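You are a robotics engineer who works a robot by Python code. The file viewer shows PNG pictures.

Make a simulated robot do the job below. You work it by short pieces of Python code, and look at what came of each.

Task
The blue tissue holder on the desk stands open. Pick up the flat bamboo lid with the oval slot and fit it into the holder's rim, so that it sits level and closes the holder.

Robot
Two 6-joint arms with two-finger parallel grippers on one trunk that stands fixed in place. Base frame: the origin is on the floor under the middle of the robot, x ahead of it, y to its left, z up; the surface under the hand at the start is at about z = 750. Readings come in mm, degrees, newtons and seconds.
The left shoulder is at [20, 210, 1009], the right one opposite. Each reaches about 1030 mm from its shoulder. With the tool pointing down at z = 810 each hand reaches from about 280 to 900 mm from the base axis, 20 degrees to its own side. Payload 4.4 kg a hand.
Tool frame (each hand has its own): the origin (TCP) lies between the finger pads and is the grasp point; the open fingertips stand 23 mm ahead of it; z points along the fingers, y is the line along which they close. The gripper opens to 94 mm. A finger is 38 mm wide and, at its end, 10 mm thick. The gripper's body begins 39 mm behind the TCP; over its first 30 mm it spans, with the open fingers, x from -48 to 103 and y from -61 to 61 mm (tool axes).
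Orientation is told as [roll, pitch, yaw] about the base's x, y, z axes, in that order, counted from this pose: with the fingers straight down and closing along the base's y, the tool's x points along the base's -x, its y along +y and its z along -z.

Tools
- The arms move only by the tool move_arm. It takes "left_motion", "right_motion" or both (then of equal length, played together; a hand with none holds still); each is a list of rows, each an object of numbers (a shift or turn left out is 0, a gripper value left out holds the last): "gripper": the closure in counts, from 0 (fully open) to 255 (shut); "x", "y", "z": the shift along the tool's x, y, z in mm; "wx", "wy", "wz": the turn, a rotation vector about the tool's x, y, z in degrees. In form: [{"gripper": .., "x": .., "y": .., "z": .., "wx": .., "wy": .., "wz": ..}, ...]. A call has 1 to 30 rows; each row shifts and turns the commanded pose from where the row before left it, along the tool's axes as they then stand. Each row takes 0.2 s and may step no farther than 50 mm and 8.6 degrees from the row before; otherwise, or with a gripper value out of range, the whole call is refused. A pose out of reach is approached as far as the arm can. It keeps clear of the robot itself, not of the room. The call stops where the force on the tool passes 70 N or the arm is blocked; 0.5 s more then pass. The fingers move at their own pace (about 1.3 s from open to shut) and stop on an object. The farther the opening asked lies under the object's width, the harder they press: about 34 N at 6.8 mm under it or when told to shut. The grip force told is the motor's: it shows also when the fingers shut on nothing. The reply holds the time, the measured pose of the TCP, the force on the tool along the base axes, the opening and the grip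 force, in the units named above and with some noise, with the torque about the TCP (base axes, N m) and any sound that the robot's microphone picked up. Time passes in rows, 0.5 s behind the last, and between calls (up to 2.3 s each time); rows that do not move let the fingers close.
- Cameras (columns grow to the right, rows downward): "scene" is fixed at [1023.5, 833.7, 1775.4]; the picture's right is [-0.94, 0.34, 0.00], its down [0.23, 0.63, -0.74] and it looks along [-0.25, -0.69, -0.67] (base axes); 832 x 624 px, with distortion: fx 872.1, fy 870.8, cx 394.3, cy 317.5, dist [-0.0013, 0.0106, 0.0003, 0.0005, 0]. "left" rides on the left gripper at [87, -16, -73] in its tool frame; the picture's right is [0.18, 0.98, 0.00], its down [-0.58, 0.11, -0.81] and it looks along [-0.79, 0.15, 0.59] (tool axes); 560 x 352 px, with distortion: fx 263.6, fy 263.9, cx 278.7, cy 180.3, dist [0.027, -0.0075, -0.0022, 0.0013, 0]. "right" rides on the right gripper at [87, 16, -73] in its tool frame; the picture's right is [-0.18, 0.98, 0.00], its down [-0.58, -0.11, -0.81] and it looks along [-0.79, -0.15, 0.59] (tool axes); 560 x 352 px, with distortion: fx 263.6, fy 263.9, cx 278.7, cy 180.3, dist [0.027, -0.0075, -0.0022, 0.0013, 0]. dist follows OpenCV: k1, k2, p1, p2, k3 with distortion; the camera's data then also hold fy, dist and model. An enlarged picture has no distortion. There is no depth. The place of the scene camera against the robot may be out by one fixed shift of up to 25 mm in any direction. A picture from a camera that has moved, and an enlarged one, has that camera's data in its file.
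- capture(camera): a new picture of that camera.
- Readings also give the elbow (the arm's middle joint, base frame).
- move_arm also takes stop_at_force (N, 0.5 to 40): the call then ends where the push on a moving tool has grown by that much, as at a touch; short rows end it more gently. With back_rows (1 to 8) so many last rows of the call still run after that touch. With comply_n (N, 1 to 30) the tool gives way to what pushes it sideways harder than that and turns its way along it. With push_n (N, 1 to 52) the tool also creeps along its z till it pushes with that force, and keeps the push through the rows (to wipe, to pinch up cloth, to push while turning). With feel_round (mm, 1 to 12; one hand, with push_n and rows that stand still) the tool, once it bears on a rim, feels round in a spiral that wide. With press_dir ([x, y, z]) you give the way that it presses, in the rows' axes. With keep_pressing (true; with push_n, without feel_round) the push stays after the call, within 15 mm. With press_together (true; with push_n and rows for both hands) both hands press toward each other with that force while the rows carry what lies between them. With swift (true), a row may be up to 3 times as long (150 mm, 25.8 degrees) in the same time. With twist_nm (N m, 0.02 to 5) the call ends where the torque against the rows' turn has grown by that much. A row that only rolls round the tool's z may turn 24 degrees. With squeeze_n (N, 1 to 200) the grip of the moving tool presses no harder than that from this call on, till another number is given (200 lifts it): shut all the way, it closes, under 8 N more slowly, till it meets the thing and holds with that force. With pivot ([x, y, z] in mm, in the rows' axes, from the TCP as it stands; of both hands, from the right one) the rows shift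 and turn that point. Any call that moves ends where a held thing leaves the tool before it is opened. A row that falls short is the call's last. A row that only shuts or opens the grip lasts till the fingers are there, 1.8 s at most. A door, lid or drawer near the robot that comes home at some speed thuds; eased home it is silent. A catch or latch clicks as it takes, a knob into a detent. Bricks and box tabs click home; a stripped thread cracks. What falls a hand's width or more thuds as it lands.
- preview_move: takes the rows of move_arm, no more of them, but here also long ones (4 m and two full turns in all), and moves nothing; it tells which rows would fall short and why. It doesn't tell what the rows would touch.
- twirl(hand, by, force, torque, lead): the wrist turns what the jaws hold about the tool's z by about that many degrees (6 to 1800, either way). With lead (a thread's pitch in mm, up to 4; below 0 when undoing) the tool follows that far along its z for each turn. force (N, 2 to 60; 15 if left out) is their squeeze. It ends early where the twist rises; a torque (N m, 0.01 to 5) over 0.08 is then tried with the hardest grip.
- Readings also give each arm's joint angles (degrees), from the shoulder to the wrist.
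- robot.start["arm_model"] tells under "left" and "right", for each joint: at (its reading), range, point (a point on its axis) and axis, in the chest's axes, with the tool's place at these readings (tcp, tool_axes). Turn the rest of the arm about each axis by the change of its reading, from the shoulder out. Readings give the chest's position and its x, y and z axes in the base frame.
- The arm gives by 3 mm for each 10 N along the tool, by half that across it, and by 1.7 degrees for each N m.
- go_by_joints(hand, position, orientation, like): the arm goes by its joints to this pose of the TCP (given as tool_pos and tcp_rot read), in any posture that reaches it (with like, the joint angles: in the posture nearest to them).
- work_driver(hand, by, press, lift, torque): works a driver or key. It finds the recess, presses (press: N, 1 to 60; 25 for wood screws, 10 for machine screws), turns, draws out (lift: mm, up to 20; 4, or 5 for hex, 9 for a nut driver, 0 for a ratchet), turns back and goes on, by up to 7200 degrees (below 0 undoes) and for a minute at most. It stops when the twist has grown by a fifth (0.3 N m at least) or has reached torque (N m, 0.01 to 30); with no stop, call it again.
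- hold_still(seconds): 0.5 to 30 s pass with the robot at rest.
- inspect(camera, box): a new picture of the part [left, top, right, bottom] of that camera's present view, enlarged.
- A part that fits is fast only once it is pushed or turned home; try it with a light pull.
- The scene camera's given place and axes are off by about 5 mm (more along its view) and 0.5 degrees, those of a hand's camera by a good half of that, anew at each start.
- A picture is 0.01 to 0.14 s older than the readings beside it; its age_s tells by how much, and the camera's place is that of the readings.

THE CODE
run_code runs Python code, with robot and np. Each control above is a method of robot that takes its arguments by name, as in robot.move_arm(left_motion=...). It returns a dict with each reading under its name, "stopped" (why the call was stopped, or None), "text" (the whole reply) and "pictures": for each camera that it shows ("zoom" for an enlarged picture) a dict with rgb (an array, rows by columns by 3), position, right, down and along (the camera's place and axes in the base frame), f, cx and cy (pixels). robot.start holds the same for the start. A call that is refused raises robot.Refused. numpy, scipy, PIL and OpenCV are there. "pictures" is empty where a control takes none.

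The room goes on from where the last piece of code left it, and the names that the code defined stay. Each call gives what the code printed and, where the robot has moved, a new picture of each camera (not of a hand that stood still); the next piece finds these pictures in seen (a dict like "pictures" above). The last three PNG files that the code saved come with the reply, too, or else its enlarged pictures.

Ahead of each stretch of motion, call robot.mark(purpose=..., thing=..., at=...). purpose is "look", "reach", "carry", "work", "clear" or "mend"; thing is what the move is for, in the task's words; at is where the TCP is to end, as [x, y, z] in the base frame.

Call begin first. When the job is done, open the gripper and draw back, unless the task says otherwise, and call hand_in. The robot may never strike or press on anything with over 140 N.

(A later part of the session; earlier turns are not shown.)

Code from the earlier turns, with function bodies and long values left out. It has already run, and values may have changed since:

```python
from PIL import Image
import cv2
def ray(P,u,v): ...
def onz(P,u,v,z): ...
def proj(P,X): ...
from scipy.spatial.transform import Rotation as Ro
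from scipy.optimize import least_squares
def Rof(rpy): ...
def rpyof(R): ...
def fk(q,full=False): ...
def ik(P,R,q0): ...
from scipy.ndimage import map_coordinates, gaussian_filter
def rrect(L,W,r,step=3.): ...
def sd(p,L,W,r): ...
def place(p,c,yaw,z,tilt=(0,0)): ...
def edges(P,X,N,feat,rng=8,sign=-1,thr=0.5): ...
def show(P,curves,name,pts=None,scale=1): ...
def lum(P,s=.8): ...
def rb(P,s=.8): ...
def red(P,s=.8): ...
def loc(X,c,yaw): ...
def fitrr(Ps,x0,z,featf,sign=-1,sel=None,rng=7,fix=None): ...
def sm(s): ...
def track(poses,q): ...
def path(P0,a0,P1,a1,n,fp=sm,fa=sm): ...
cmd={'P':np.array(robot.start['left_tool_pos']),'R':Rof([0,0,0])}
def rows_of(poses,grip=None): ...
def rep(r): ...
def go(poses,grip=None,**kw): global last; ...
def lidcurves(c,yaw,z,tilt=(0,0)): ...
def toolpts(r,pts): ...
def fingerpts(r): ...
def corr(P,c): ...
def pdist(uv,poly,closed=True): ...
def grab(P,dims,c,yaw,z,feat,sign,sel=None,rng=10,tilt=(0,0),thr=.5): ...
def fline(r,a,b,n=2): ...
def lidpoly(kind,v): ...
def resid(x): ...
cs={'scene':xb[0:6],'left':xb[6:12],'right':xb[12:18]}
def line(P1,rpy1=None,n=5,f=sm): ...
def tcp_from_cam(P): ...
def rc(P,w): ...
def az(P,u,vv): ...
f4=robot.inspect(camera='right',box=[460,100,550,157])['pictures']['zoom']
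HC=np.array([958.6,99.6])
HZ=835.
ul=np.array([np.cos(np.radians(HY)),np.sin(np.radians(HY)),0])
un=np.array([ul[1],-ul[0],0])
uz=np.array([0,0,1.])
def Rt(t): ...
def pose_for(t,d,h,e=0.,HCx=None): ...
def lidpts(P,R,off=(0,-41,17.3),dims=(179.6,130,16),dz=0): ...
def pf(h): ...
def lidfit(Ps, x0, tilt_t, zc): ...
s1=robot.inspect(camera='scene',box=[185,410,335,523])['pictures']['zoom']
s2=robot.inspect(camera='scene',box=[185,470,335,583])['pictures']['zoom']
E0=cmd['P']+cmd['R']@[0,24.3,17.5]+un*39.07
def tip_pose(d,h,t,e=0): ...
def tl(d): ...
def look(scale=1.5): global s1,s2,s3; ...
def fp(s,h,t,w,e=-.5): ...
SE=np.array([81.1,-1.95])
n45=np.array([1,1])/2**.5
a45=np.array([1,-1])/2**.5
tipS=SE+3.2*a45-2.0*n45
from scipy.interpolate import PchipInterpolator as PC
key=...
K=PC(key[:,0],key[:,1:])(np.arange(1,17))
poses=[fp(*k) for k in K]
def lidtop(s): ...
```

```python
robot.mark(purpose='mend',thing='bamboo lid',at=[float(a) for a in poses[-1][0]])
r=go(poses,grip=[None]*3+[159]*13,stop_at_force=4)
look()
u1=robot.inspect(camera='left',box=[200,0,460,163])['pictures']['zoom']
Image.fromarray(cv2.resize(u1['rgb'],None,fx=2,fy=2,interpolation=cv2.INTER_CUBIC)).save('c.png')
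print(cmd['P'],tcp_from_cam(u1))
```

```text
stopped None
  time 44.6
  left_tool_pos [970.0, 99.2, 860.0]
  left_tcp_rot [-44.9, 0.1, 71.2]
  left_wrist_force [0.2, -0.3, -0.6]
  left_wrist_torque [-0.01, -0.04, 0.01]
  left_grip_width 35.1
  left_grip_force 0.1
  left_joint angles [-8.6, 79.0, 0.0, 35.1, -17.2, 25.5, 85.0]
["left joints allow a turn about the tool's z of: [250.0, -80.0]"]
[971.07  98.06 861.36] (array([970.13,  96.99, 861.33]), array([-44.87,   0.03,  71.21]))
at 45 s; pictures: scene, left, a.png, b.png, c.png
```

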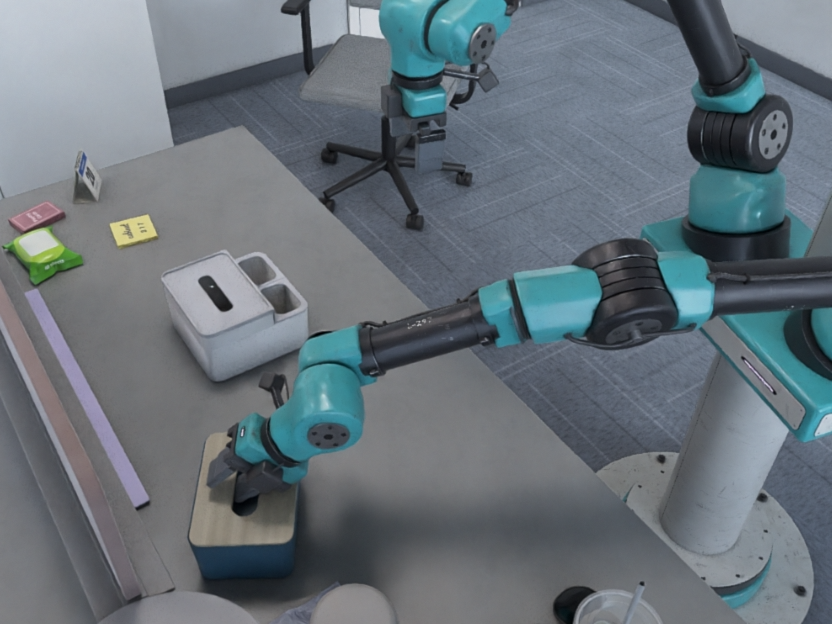

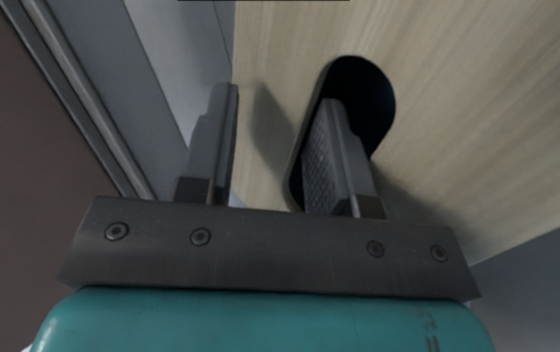

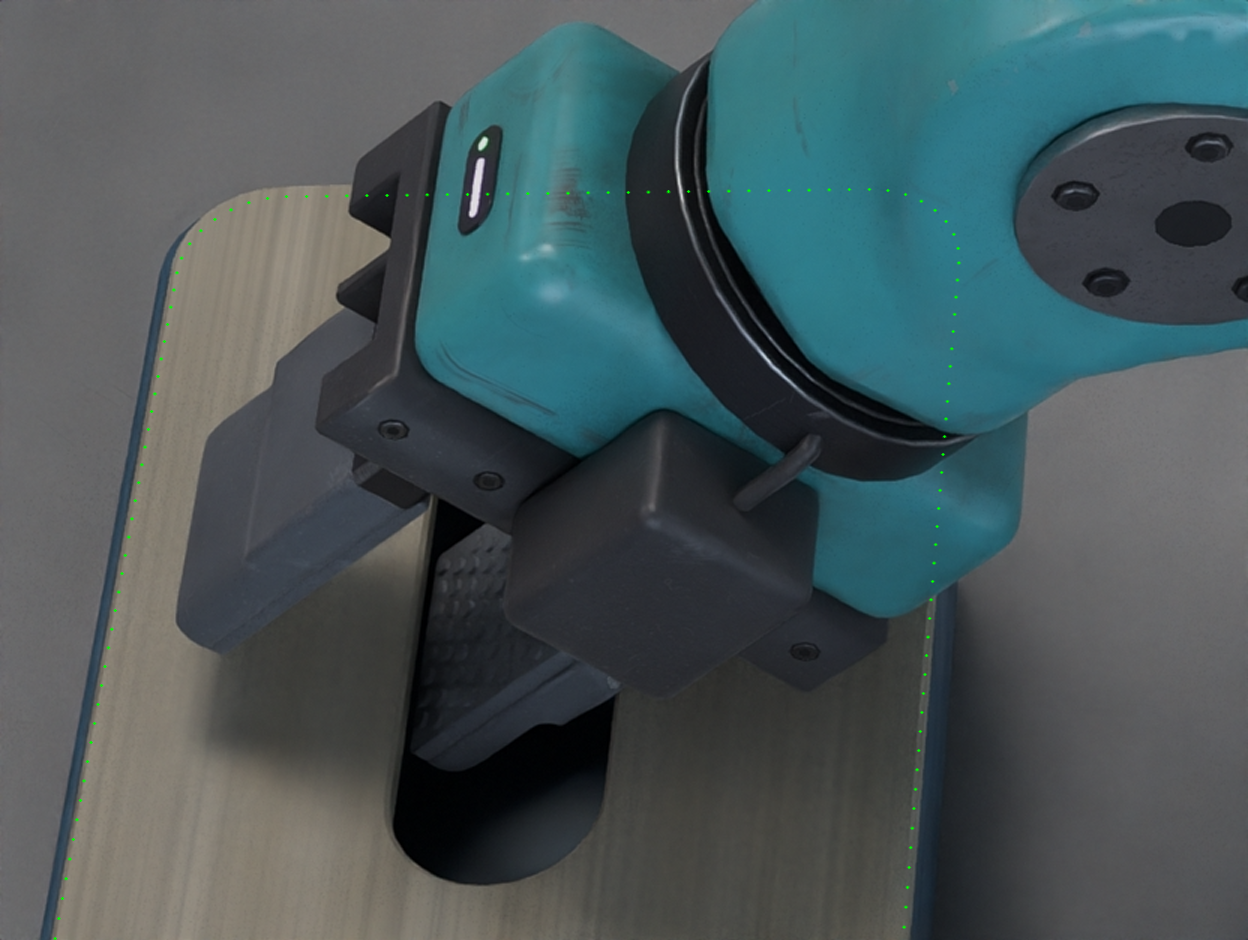

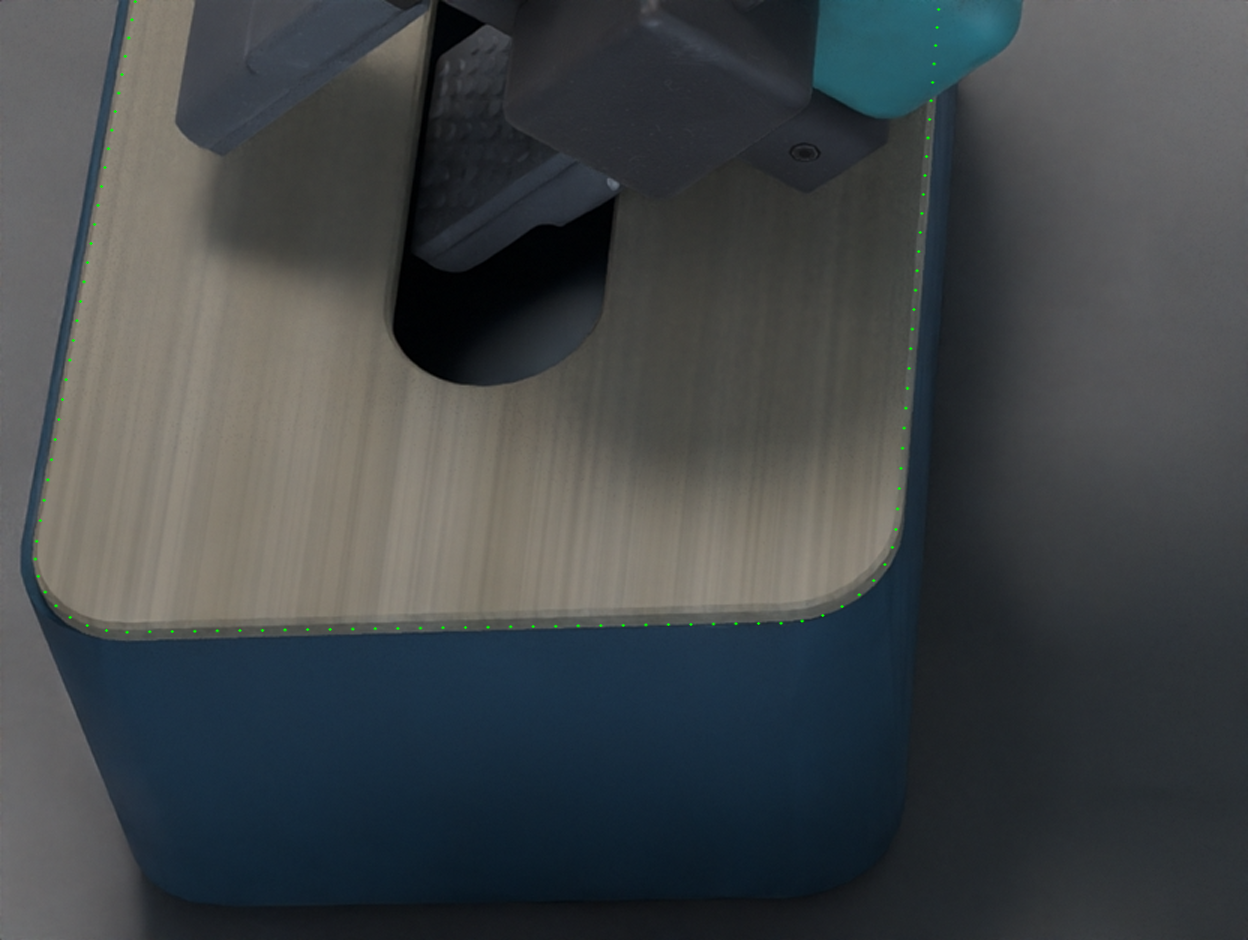

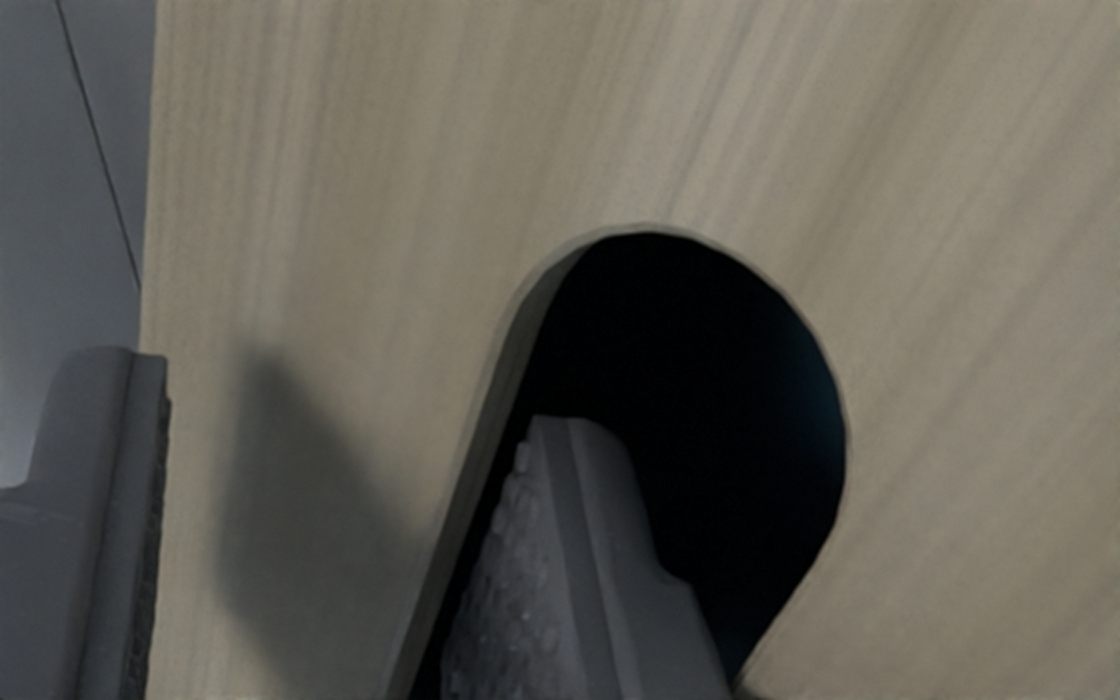

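```python
sb1,sb2=s1,s2
base=lidfit([corr(s1,cs['scene']),corr(s2,cs['scene'])],[958,100.5,71.3],-1.5,HZ+4.5);print(base)
poses=[fp(*(tipS+n45*a),45,36) for a in (1,2,2.8,3.5,4.1)]
r=go(poses,stop_at_force=4)
look()
def zc(name,box=[185,520,255,572]):
    z=robot.inspect(camera='scene',box=box)['pictures']['zoom'];Image.fromarray(z['rgb']).save(name);return z
zc('c.png')
print(lidfit([corr(s1,cs['scene']),corr(s2,cs['scene'])],[959,100.5,71.3],-1.5,HZ+4.5))
```

```text
(array([958.81, 101.  ,  71.44]), 'along 1.39 across -0.26 yaw 0.27 res 0.28')
stopped None
  time 45.8
  left_tool_pos [972.6, 99.1, 864.6]
  left_tcp_rot [-45.0, 0.1, 71.2]
  left_wrist_force [0.2, -0.3, 1.0]
  left_wrist_torque [0.02, 0.0, -0.04]
  left_grip_width 35.1
  left_grip_force 0.1
  left_joint angles [-8.7, 79.7, 0.0, 32.9, -16.6, 26.9, 84.3]
["left joints allow a turn about the tool's z of: [250.0, -90.0]"]
(array([959.07, 101.76,  71.45]), 'along 2.20 across -0.25 yaw 0.28 res 0.24')
at 46 s; pictures: scene, left, a.png, b.png, c.png
```

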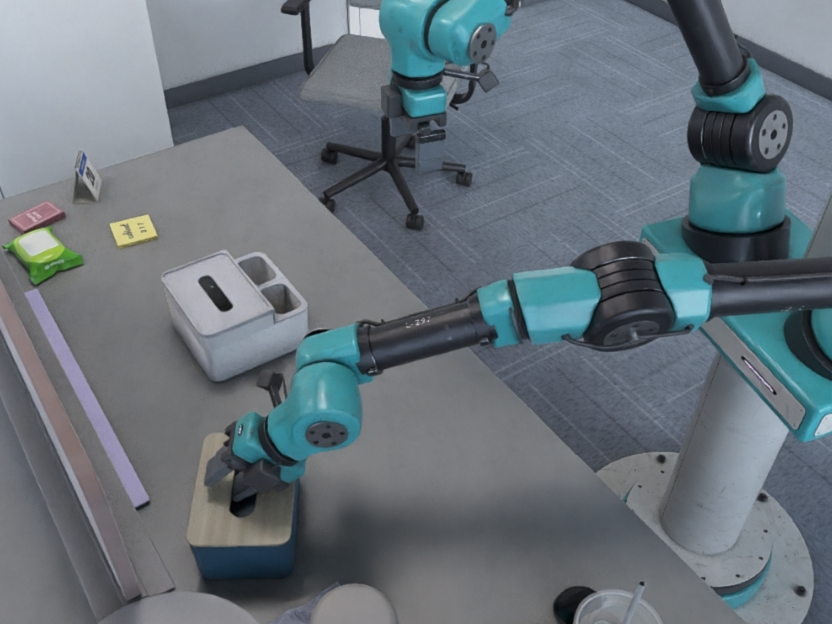

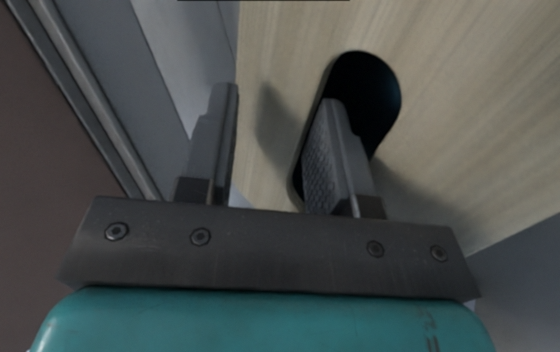

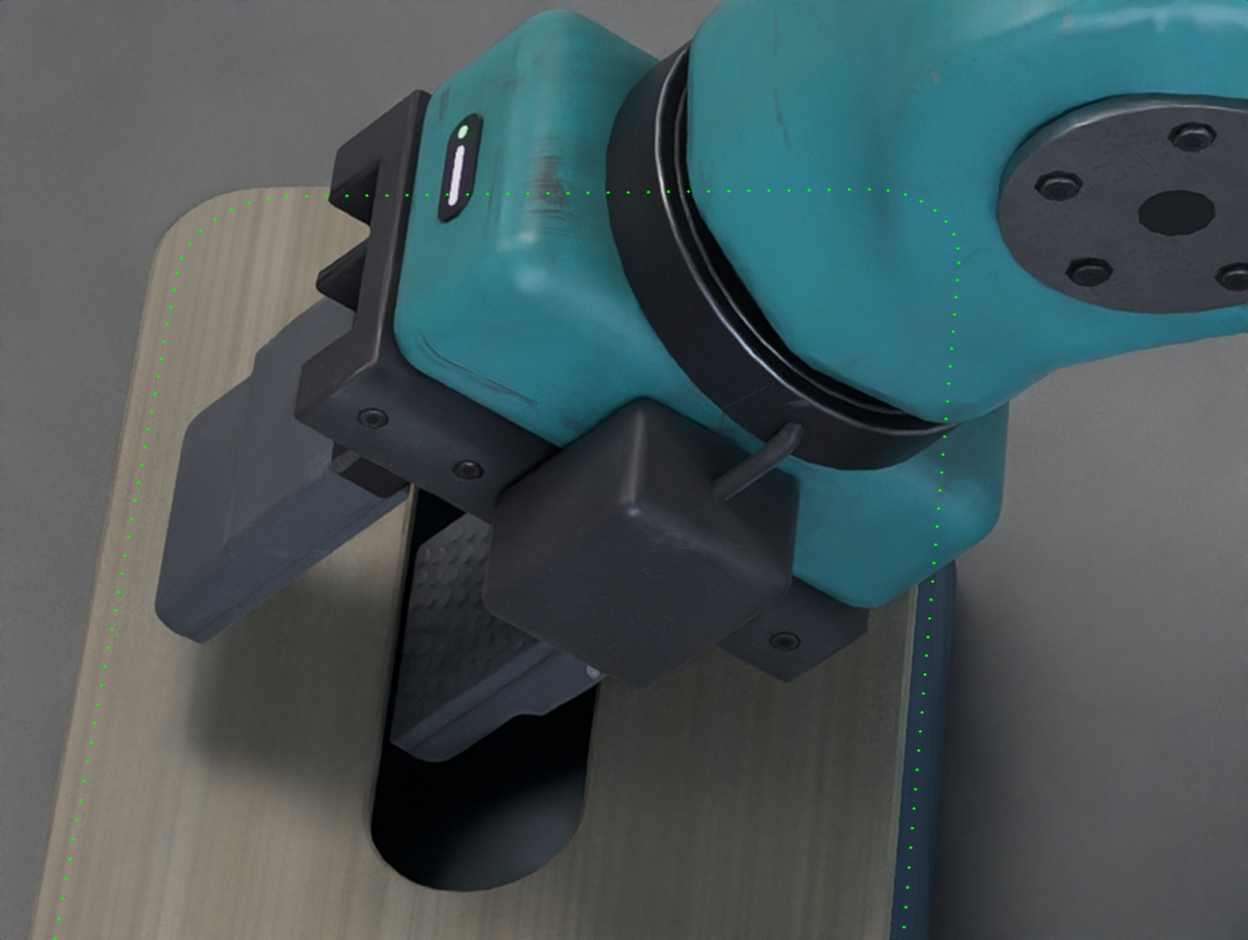

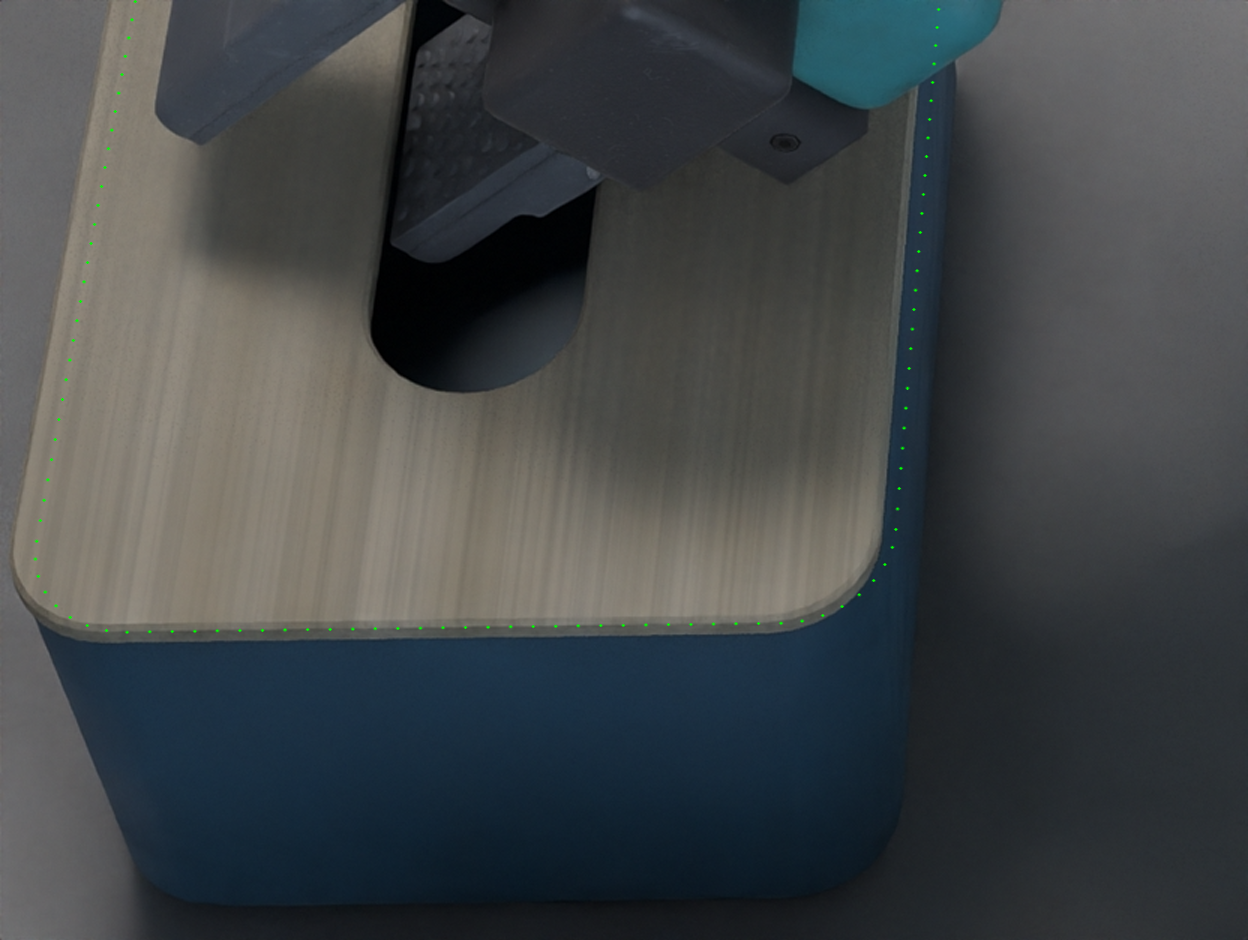

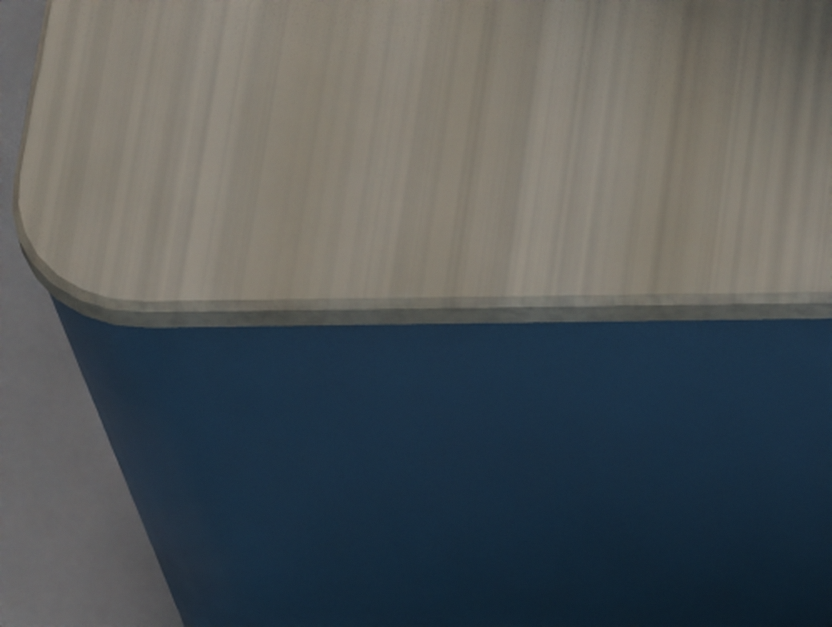

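```python
t0=tipS+n45*4.1
pts=[t0-n45*1.2-a45*.5,t0-n45*1.8-a45*4,t0-n45*1.5-a45*11,t0-n45*.5-a45*21,t0+n45*3-a45*34,t0+n45*9-a45*48,t0+n45*15-a45*59,t0+n45*17-a45*63]
poses=[fp(*p,45,36) for p in pts]
robot.mark(purpose='clear',thing='bamboo lid',at=[float(a) for a in poses[-1][0]])
r=go(poses)
look()
u2=robot.capture(camera='left')['pictures']['left']
```

```text
stopped None
  time 47.7
  left_tool_pos [941.9, 108.7, 920.9]
  left_tcp_rot [-45.0, 0.1, 71.2]
  left_wrist_force [0.5, 0.4, -0.8]
  left_wrist_torque [0.0, 0.01, -0.02]
  left_grip_width 35.1
  left_grip_force 0.1
  left_joint angles [-9.5, 67.7, 0.0, 52.5, -23.8, 20.0, 92.6]
["left joints allow a turn about the tool's z of: [260.0, -80.0]"]
at 48 s; pictures: scene, left, a.png, b.png, c.png
```

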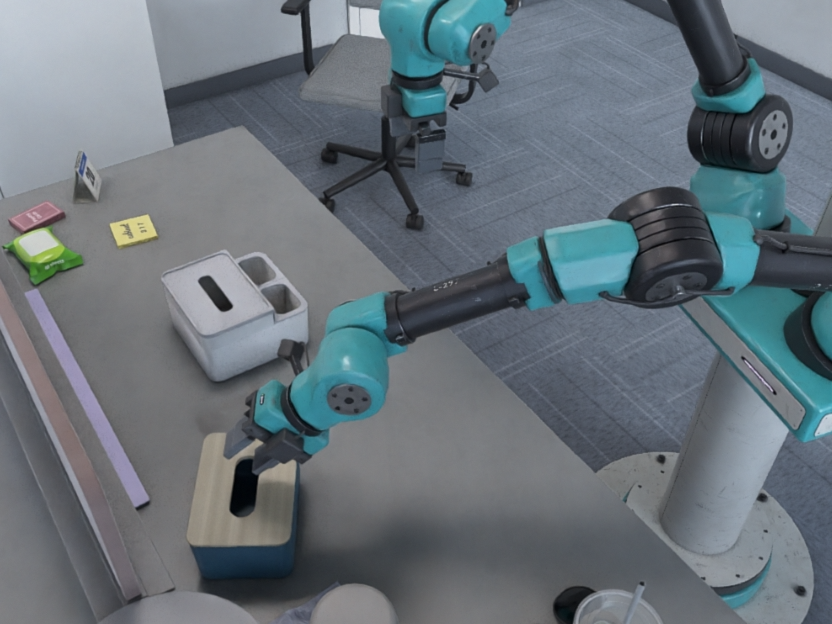

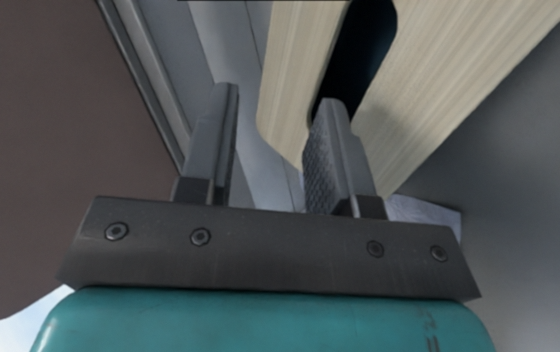

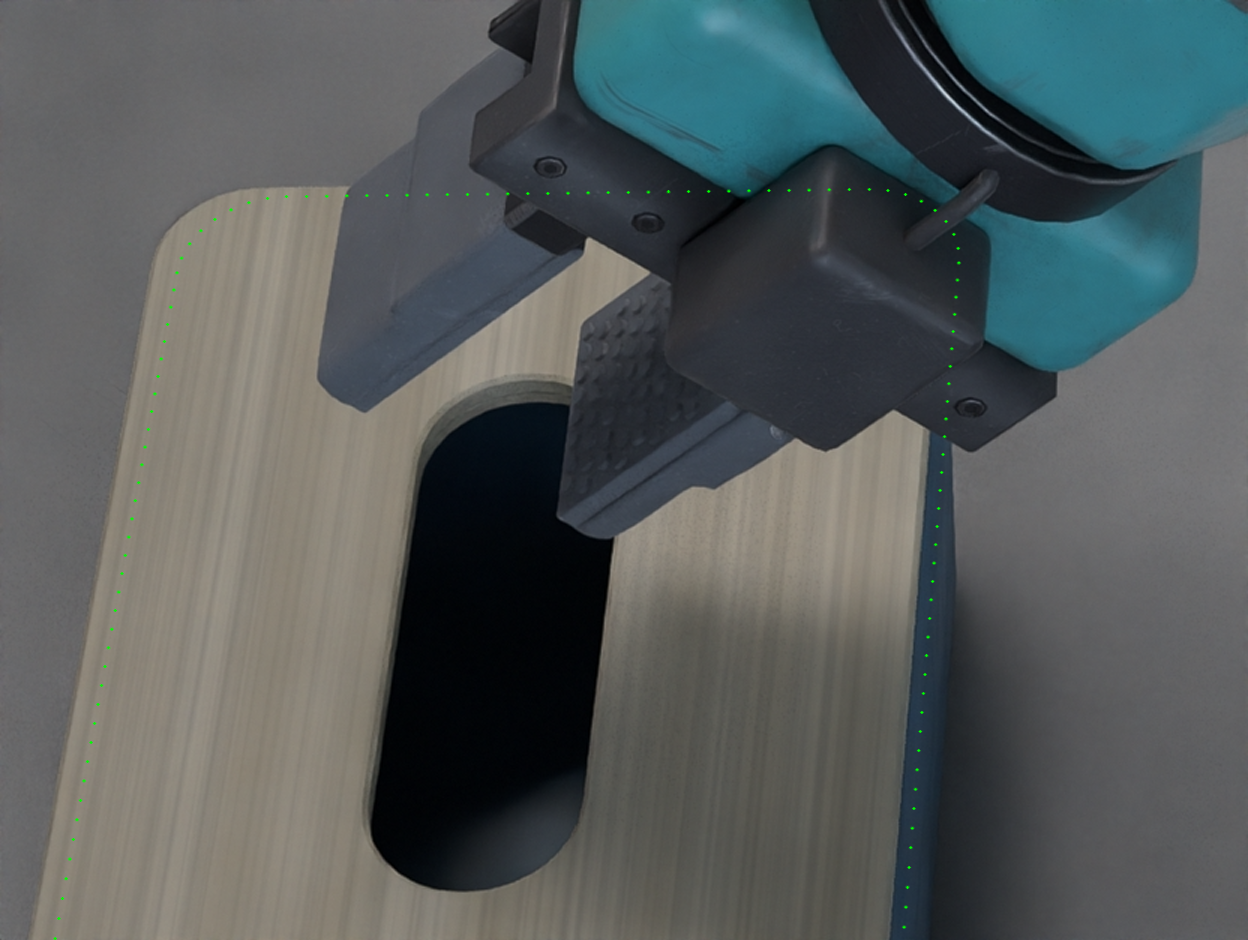

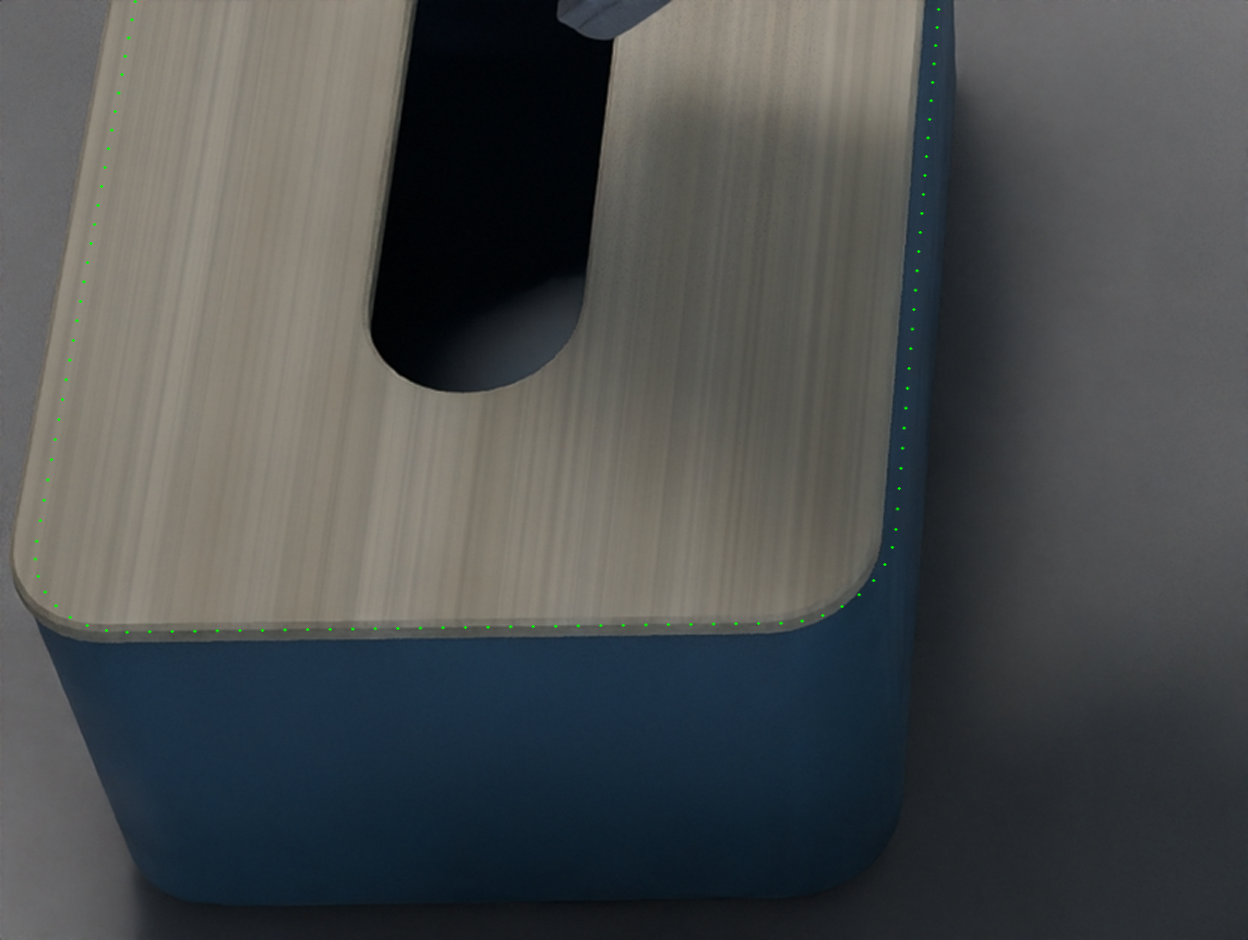

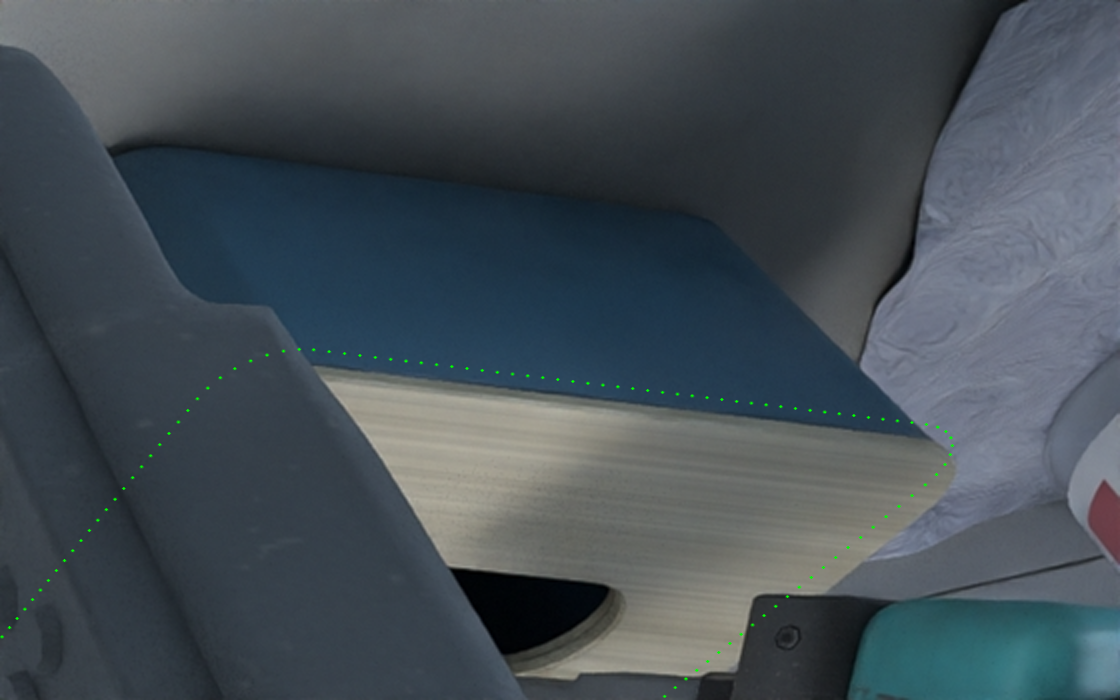

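```python
Pe=np.array([800,155,1000.])
poses=line(Pe,[-20,0,71.2],10)
print(robot.preview_move(left_motion=rows_of(poses))['text'])
robot.mark(purpose='clear',thing='bamboo lid',at=Pe.tolist())
r=go(poses,grip=0)
s1=robot.inspect(camera='scene',box=[178,420,318,525])['pictures']['zoom']
s2=robot.inspect(camera='scene',box=[175,485,315,590])['pictures']['zoom']
s3=robot.inspect(camera='right',box=[440,85,560,160])['pictures']['zoom']
s4=robot.inspect(camera='scene',box=[150,415,350,590])['pictures']['zoom']
# free fit of the lid's pose, with both tilts, from the scene and right cameras
Ps=[corr(s1,cs['scene']),corr(s2,cs['scene'])];Pr=corr(s3,cs['right'])
def curve(x,dims,dz):
    R=Ro.from_euler('xyz',[x[4],x[5],x[3]],degrees=True).as_matrix();p,n=rrect(*dims)
    return np.c_[p,np.full(len(p),dz)]@R.T+x[:3],np.c_[n,np.zeros(len(n))]@R.T,p,n
x=np.array([961.8,99.5,HZ+3.1,71.3,0,0,180.3,130.4])
spec=[(P,-.6,lambda p,n:(n[:,0]<-.3)) for P in Ps]+[(P,-2.9,lambda p,n:(n[:,0]>.6)|(n[:,1]>.95)) for P in Ps]+[(Ps[0],-.6,lambda p,n:n[:,1]<-.95),(Ps[1],-.6,lambda p,n:n[:,1]<-.95),(Pr,-2.9,lambda p,n:(n[:,1]>.95)&(p[:,0]>-60)),(Pr,0,lambda p,n:(n[:,0]>.8)&(p[:,1]>-10))]
for it in range(3):
    O=[]
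    for P,dz,sel in spec:
        X,N,p,n=curve(x,(x[6],x[7],16),dz);uv,ok,_=edges(P,X,N,rb(P,1) if (P is Pr and dz==0) else red(P),7 if it==0 else 4,-1,1.2);ok&=sel(p,n)
        if ok.sum(): O.append((P,dz,uv[ok]))
    s=least_squares(lambda y:np.concatenate([pdist(uv,proj(P,curve(y,(y[6],y[7],16),dz)[0])) for P,dz,uv in O]),x,loss='soft_l1');x=s.x
print('centre',x[:3],'top over rim %.1f'%(x[2]-HZ),'yaw, tilts',x[3:6],'size',x[6:],np.median(abs(s.fun)))
Image.fromarray(s4['rgb']).save('a.png');Image.fromarray(s1['rgb']).save('b.png');Image.fromarray(cv2.resize(s3['rgb'],None,fx=2,fy=2,interpolation=cv2.INTER_CUBIC)).save('c.png')
```

```text
every row is in reach
stopped None
  time 50.2
  left_tool_pos [797.5, 157.5, 1000.0]
  left_tcp_rot [-20.1, 0.0, 71.4]
  left_wrist_force [-0.1, 0.6, 0.2]
  left_wrist_torque [0.04, -0.03, -0.02]
  left_grip_width 94.0
  left_grip_force 0.1
  left_joint angles [-11.9, 48.0, 0.0, 75.6, -24.6, 42.5, 96.1]
["left joints allow a turn about the tool's z of: [260.0, -70.0]"]
centre [961.66 101.71 840.48] top over rim 5.5 yaw, tilts [71.17 -0.05  1.04] size [178.48 129.79] 0.25701727703875143
at 50 s; pictures: scene, left, a.png, b.png, c.png
```

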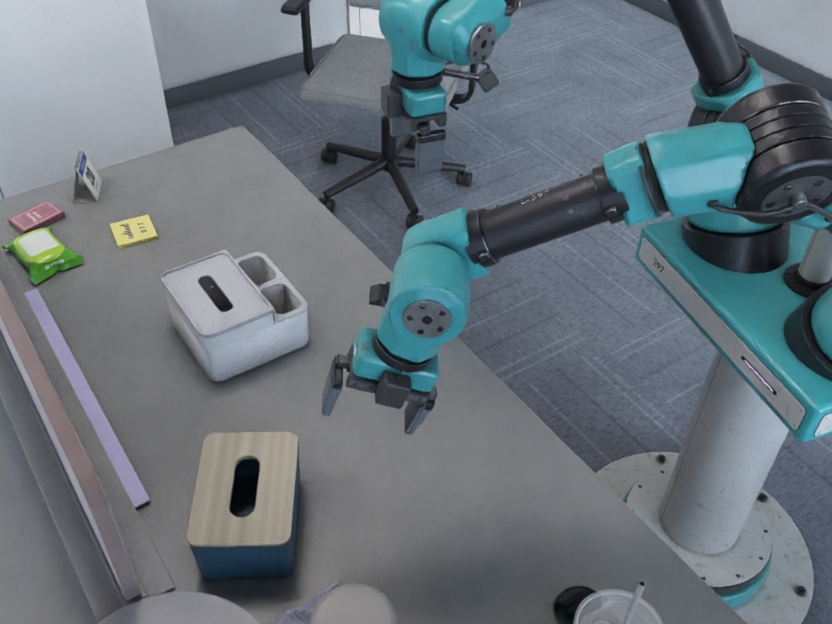

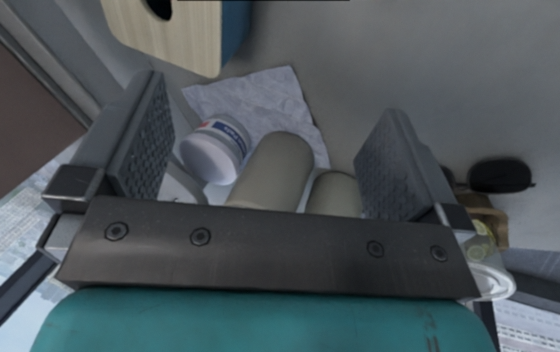

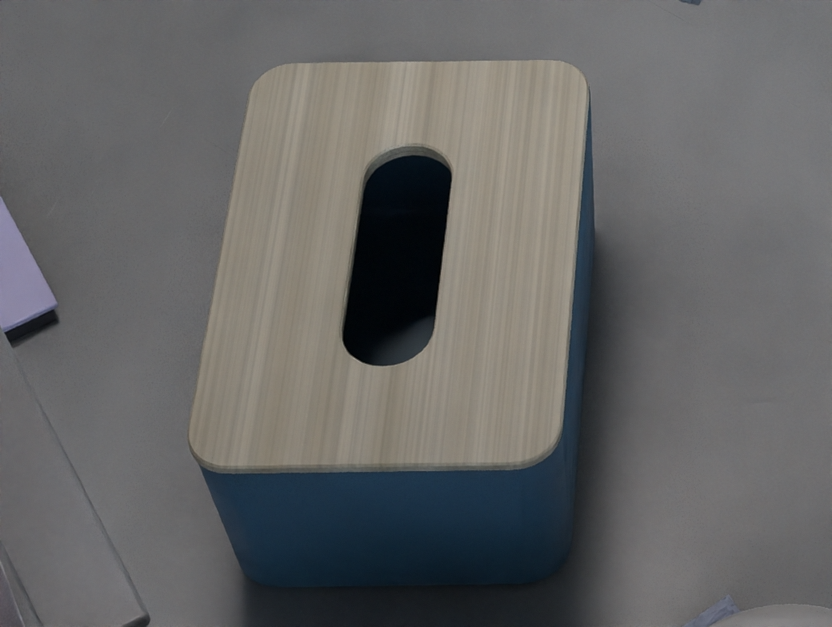

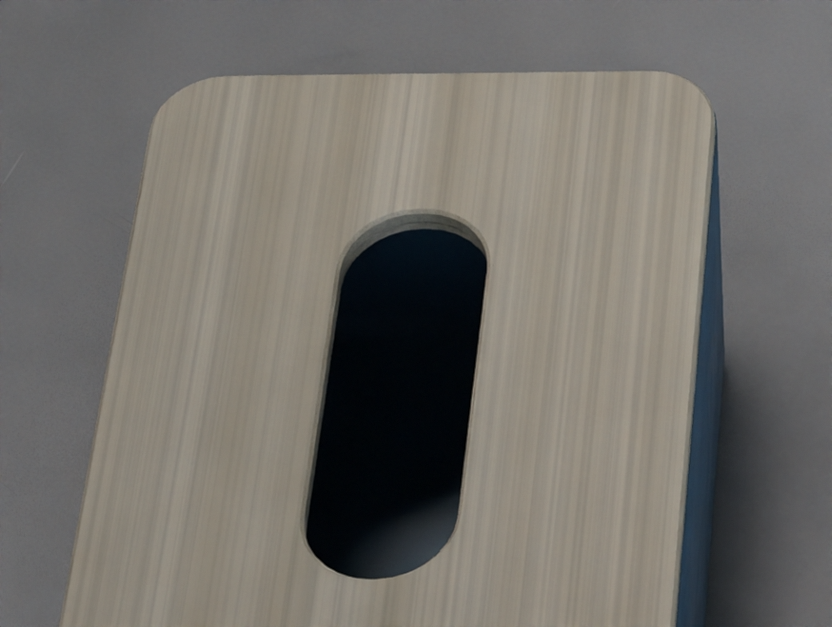

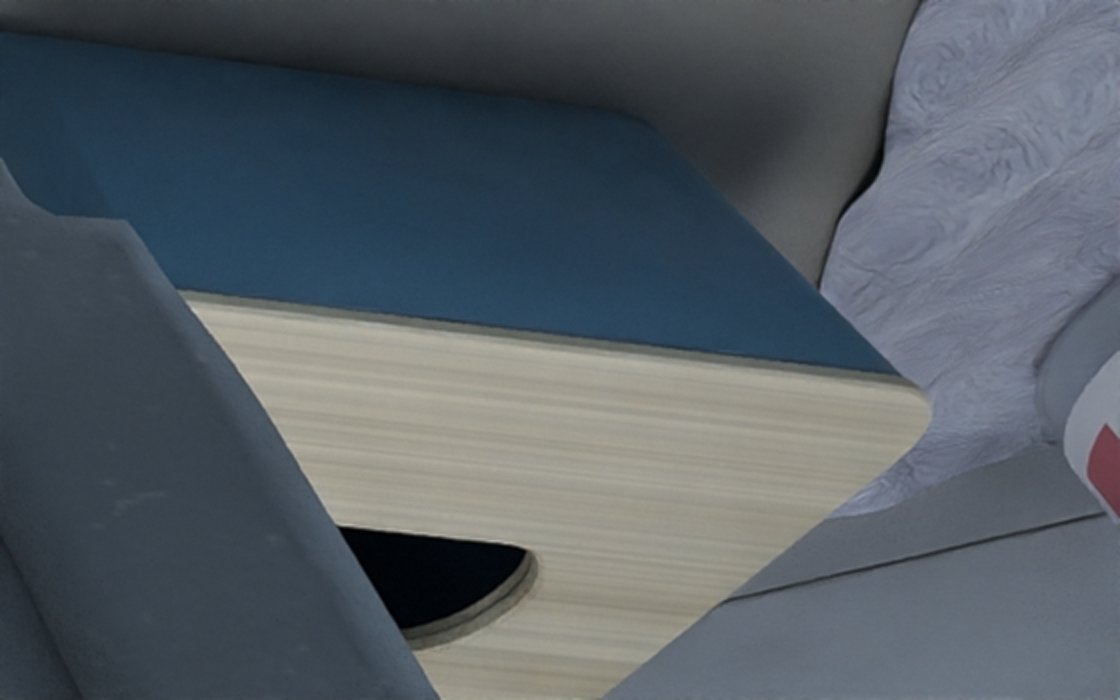

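```python
w1=robot.inspect(camera='left',box=[150,0,290,88])['pictures']['zoom']
w2=robot.inspect(camera='right',box=[460,100,550,157])['pictures']['zoom']   # same view as f4, taken of the empty rim
def colscan(P,us,v0,sign,feat,rng=12):
    F=feat(P);out=[]
    for u,vv in zip(us,v0):
        s=np.arange(vv-rng,vv+rng,.1);g=np.gradient(map_coordinates(F,[s,np.full(len(s),u)],order=3,prefilter=False))*sign;out.append(s[g.argmax()])
    return np.array(out)
us=np.arange(40,440,40.)
a=colscan(f4,us,87+us*.128,1,lum,6);b=colscan(w2,us,98+us*.128,1,red,10)
print('rim line',np.polyfit(us,a,1),'lid line',np.polyfit(us,b,1),'difference px',b-a)
print('px per mm of height',(proj(corr(w2,cs['right']),np.r_[HC,HZ+1]-un*65)-proj(corr(w2,cs['right']),np.r_[HC,HZ]-un*65)))
Image.fromarray(cv2.resize(w1['rgb'],None,fx=2,fy=2,interpolation=cv2.INTER_CUBIC)).save('a.png')
Image.fromarray(cv2.resize(np.vstack([f4['rgb'][:220],w2['rgb'][:220]]),None,fx=2,fy=2,interpolation=cv2.INTER_CUBIC)).save('b.png')
now=robot.capture(camera='scene')['pictures']['scene']['rgb'].astype(float)
d=np.abs(gaussian_filter(now-robot.start['pictures']['scene']['rgb'],(1,1,0))).mean(2)
Image.fromarray(np.clip(d*5,0,255).astype(np.uint8)).save('c.png')
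```

```text
rim line [ 0.13 85.33] lid line [ 0.12 99.11] difference px [13.2 12.3 12.  11.4 18.  11.9 11.9 10.2 10.6 10.9]
px per mm of height [[1.7  2.39]]
at 50 s; pictures: a.png, b.png, c.png
```

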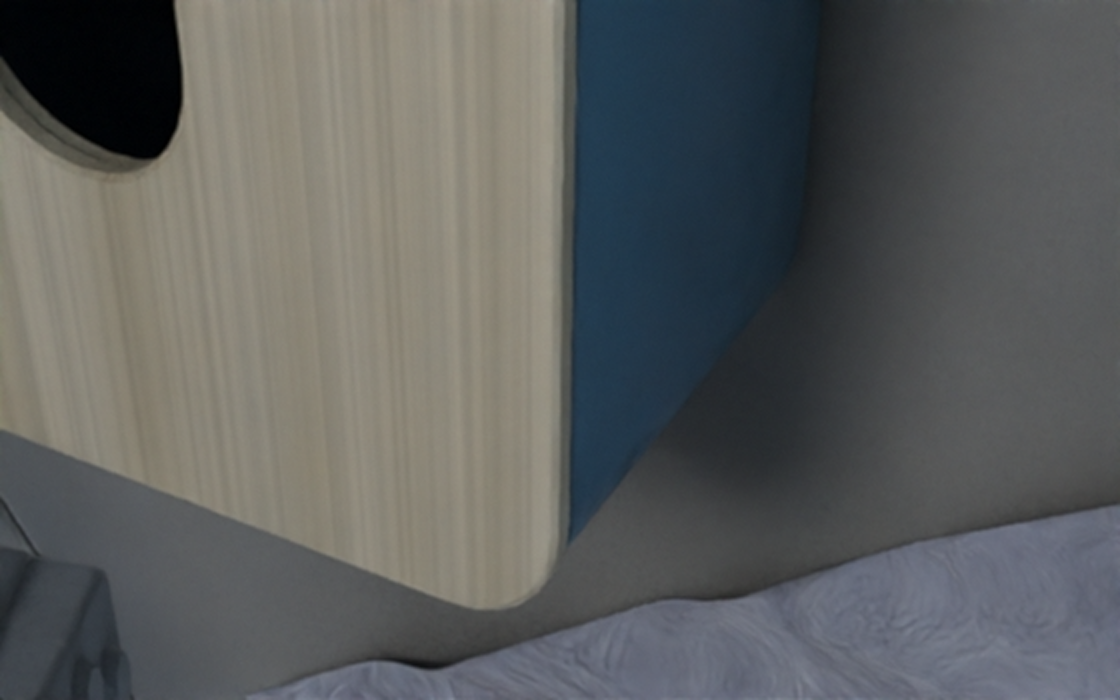

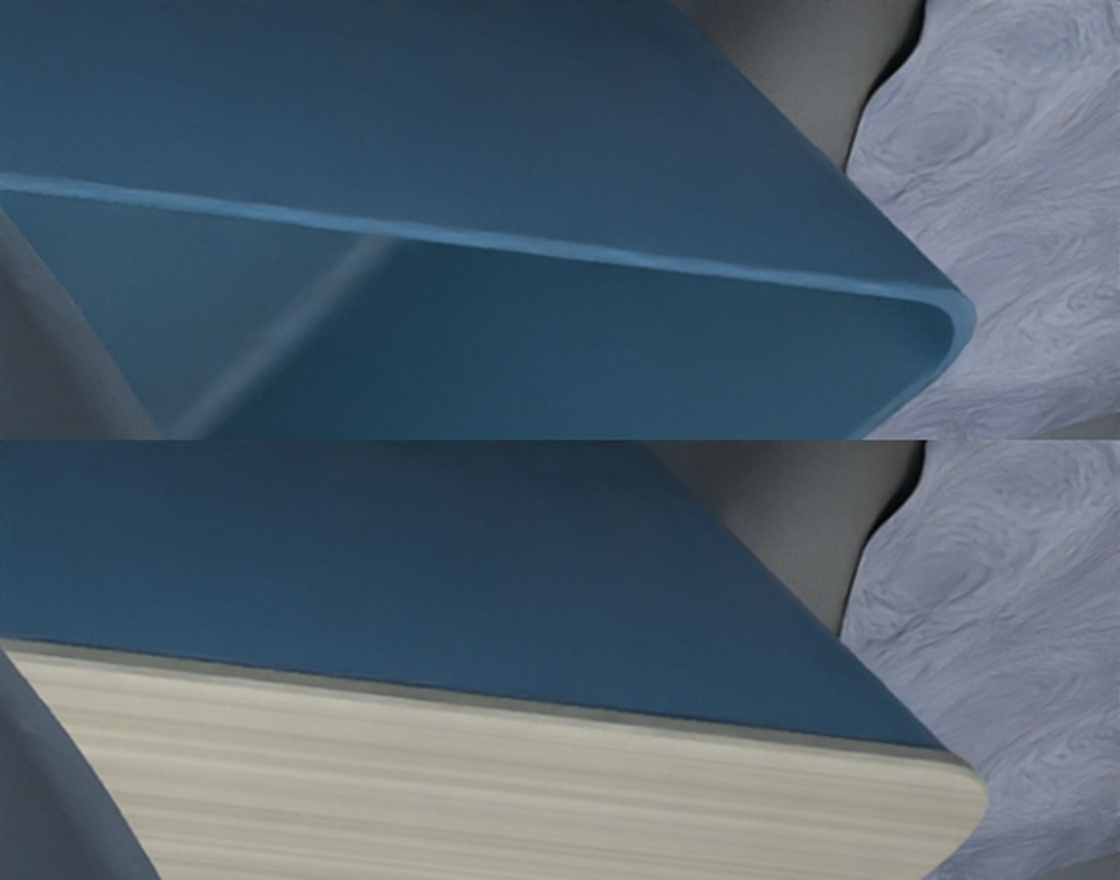

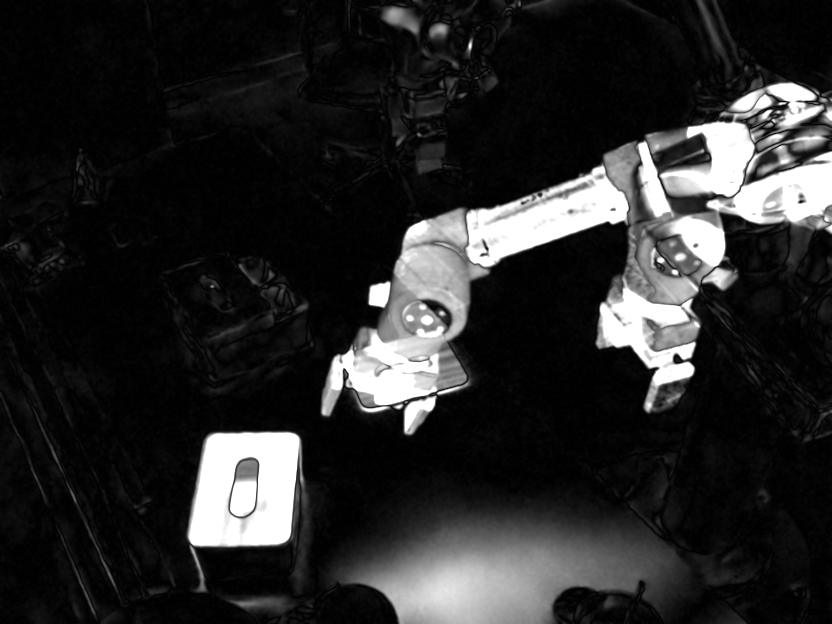

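Request:
hand_in()

```text
Handed in.
```

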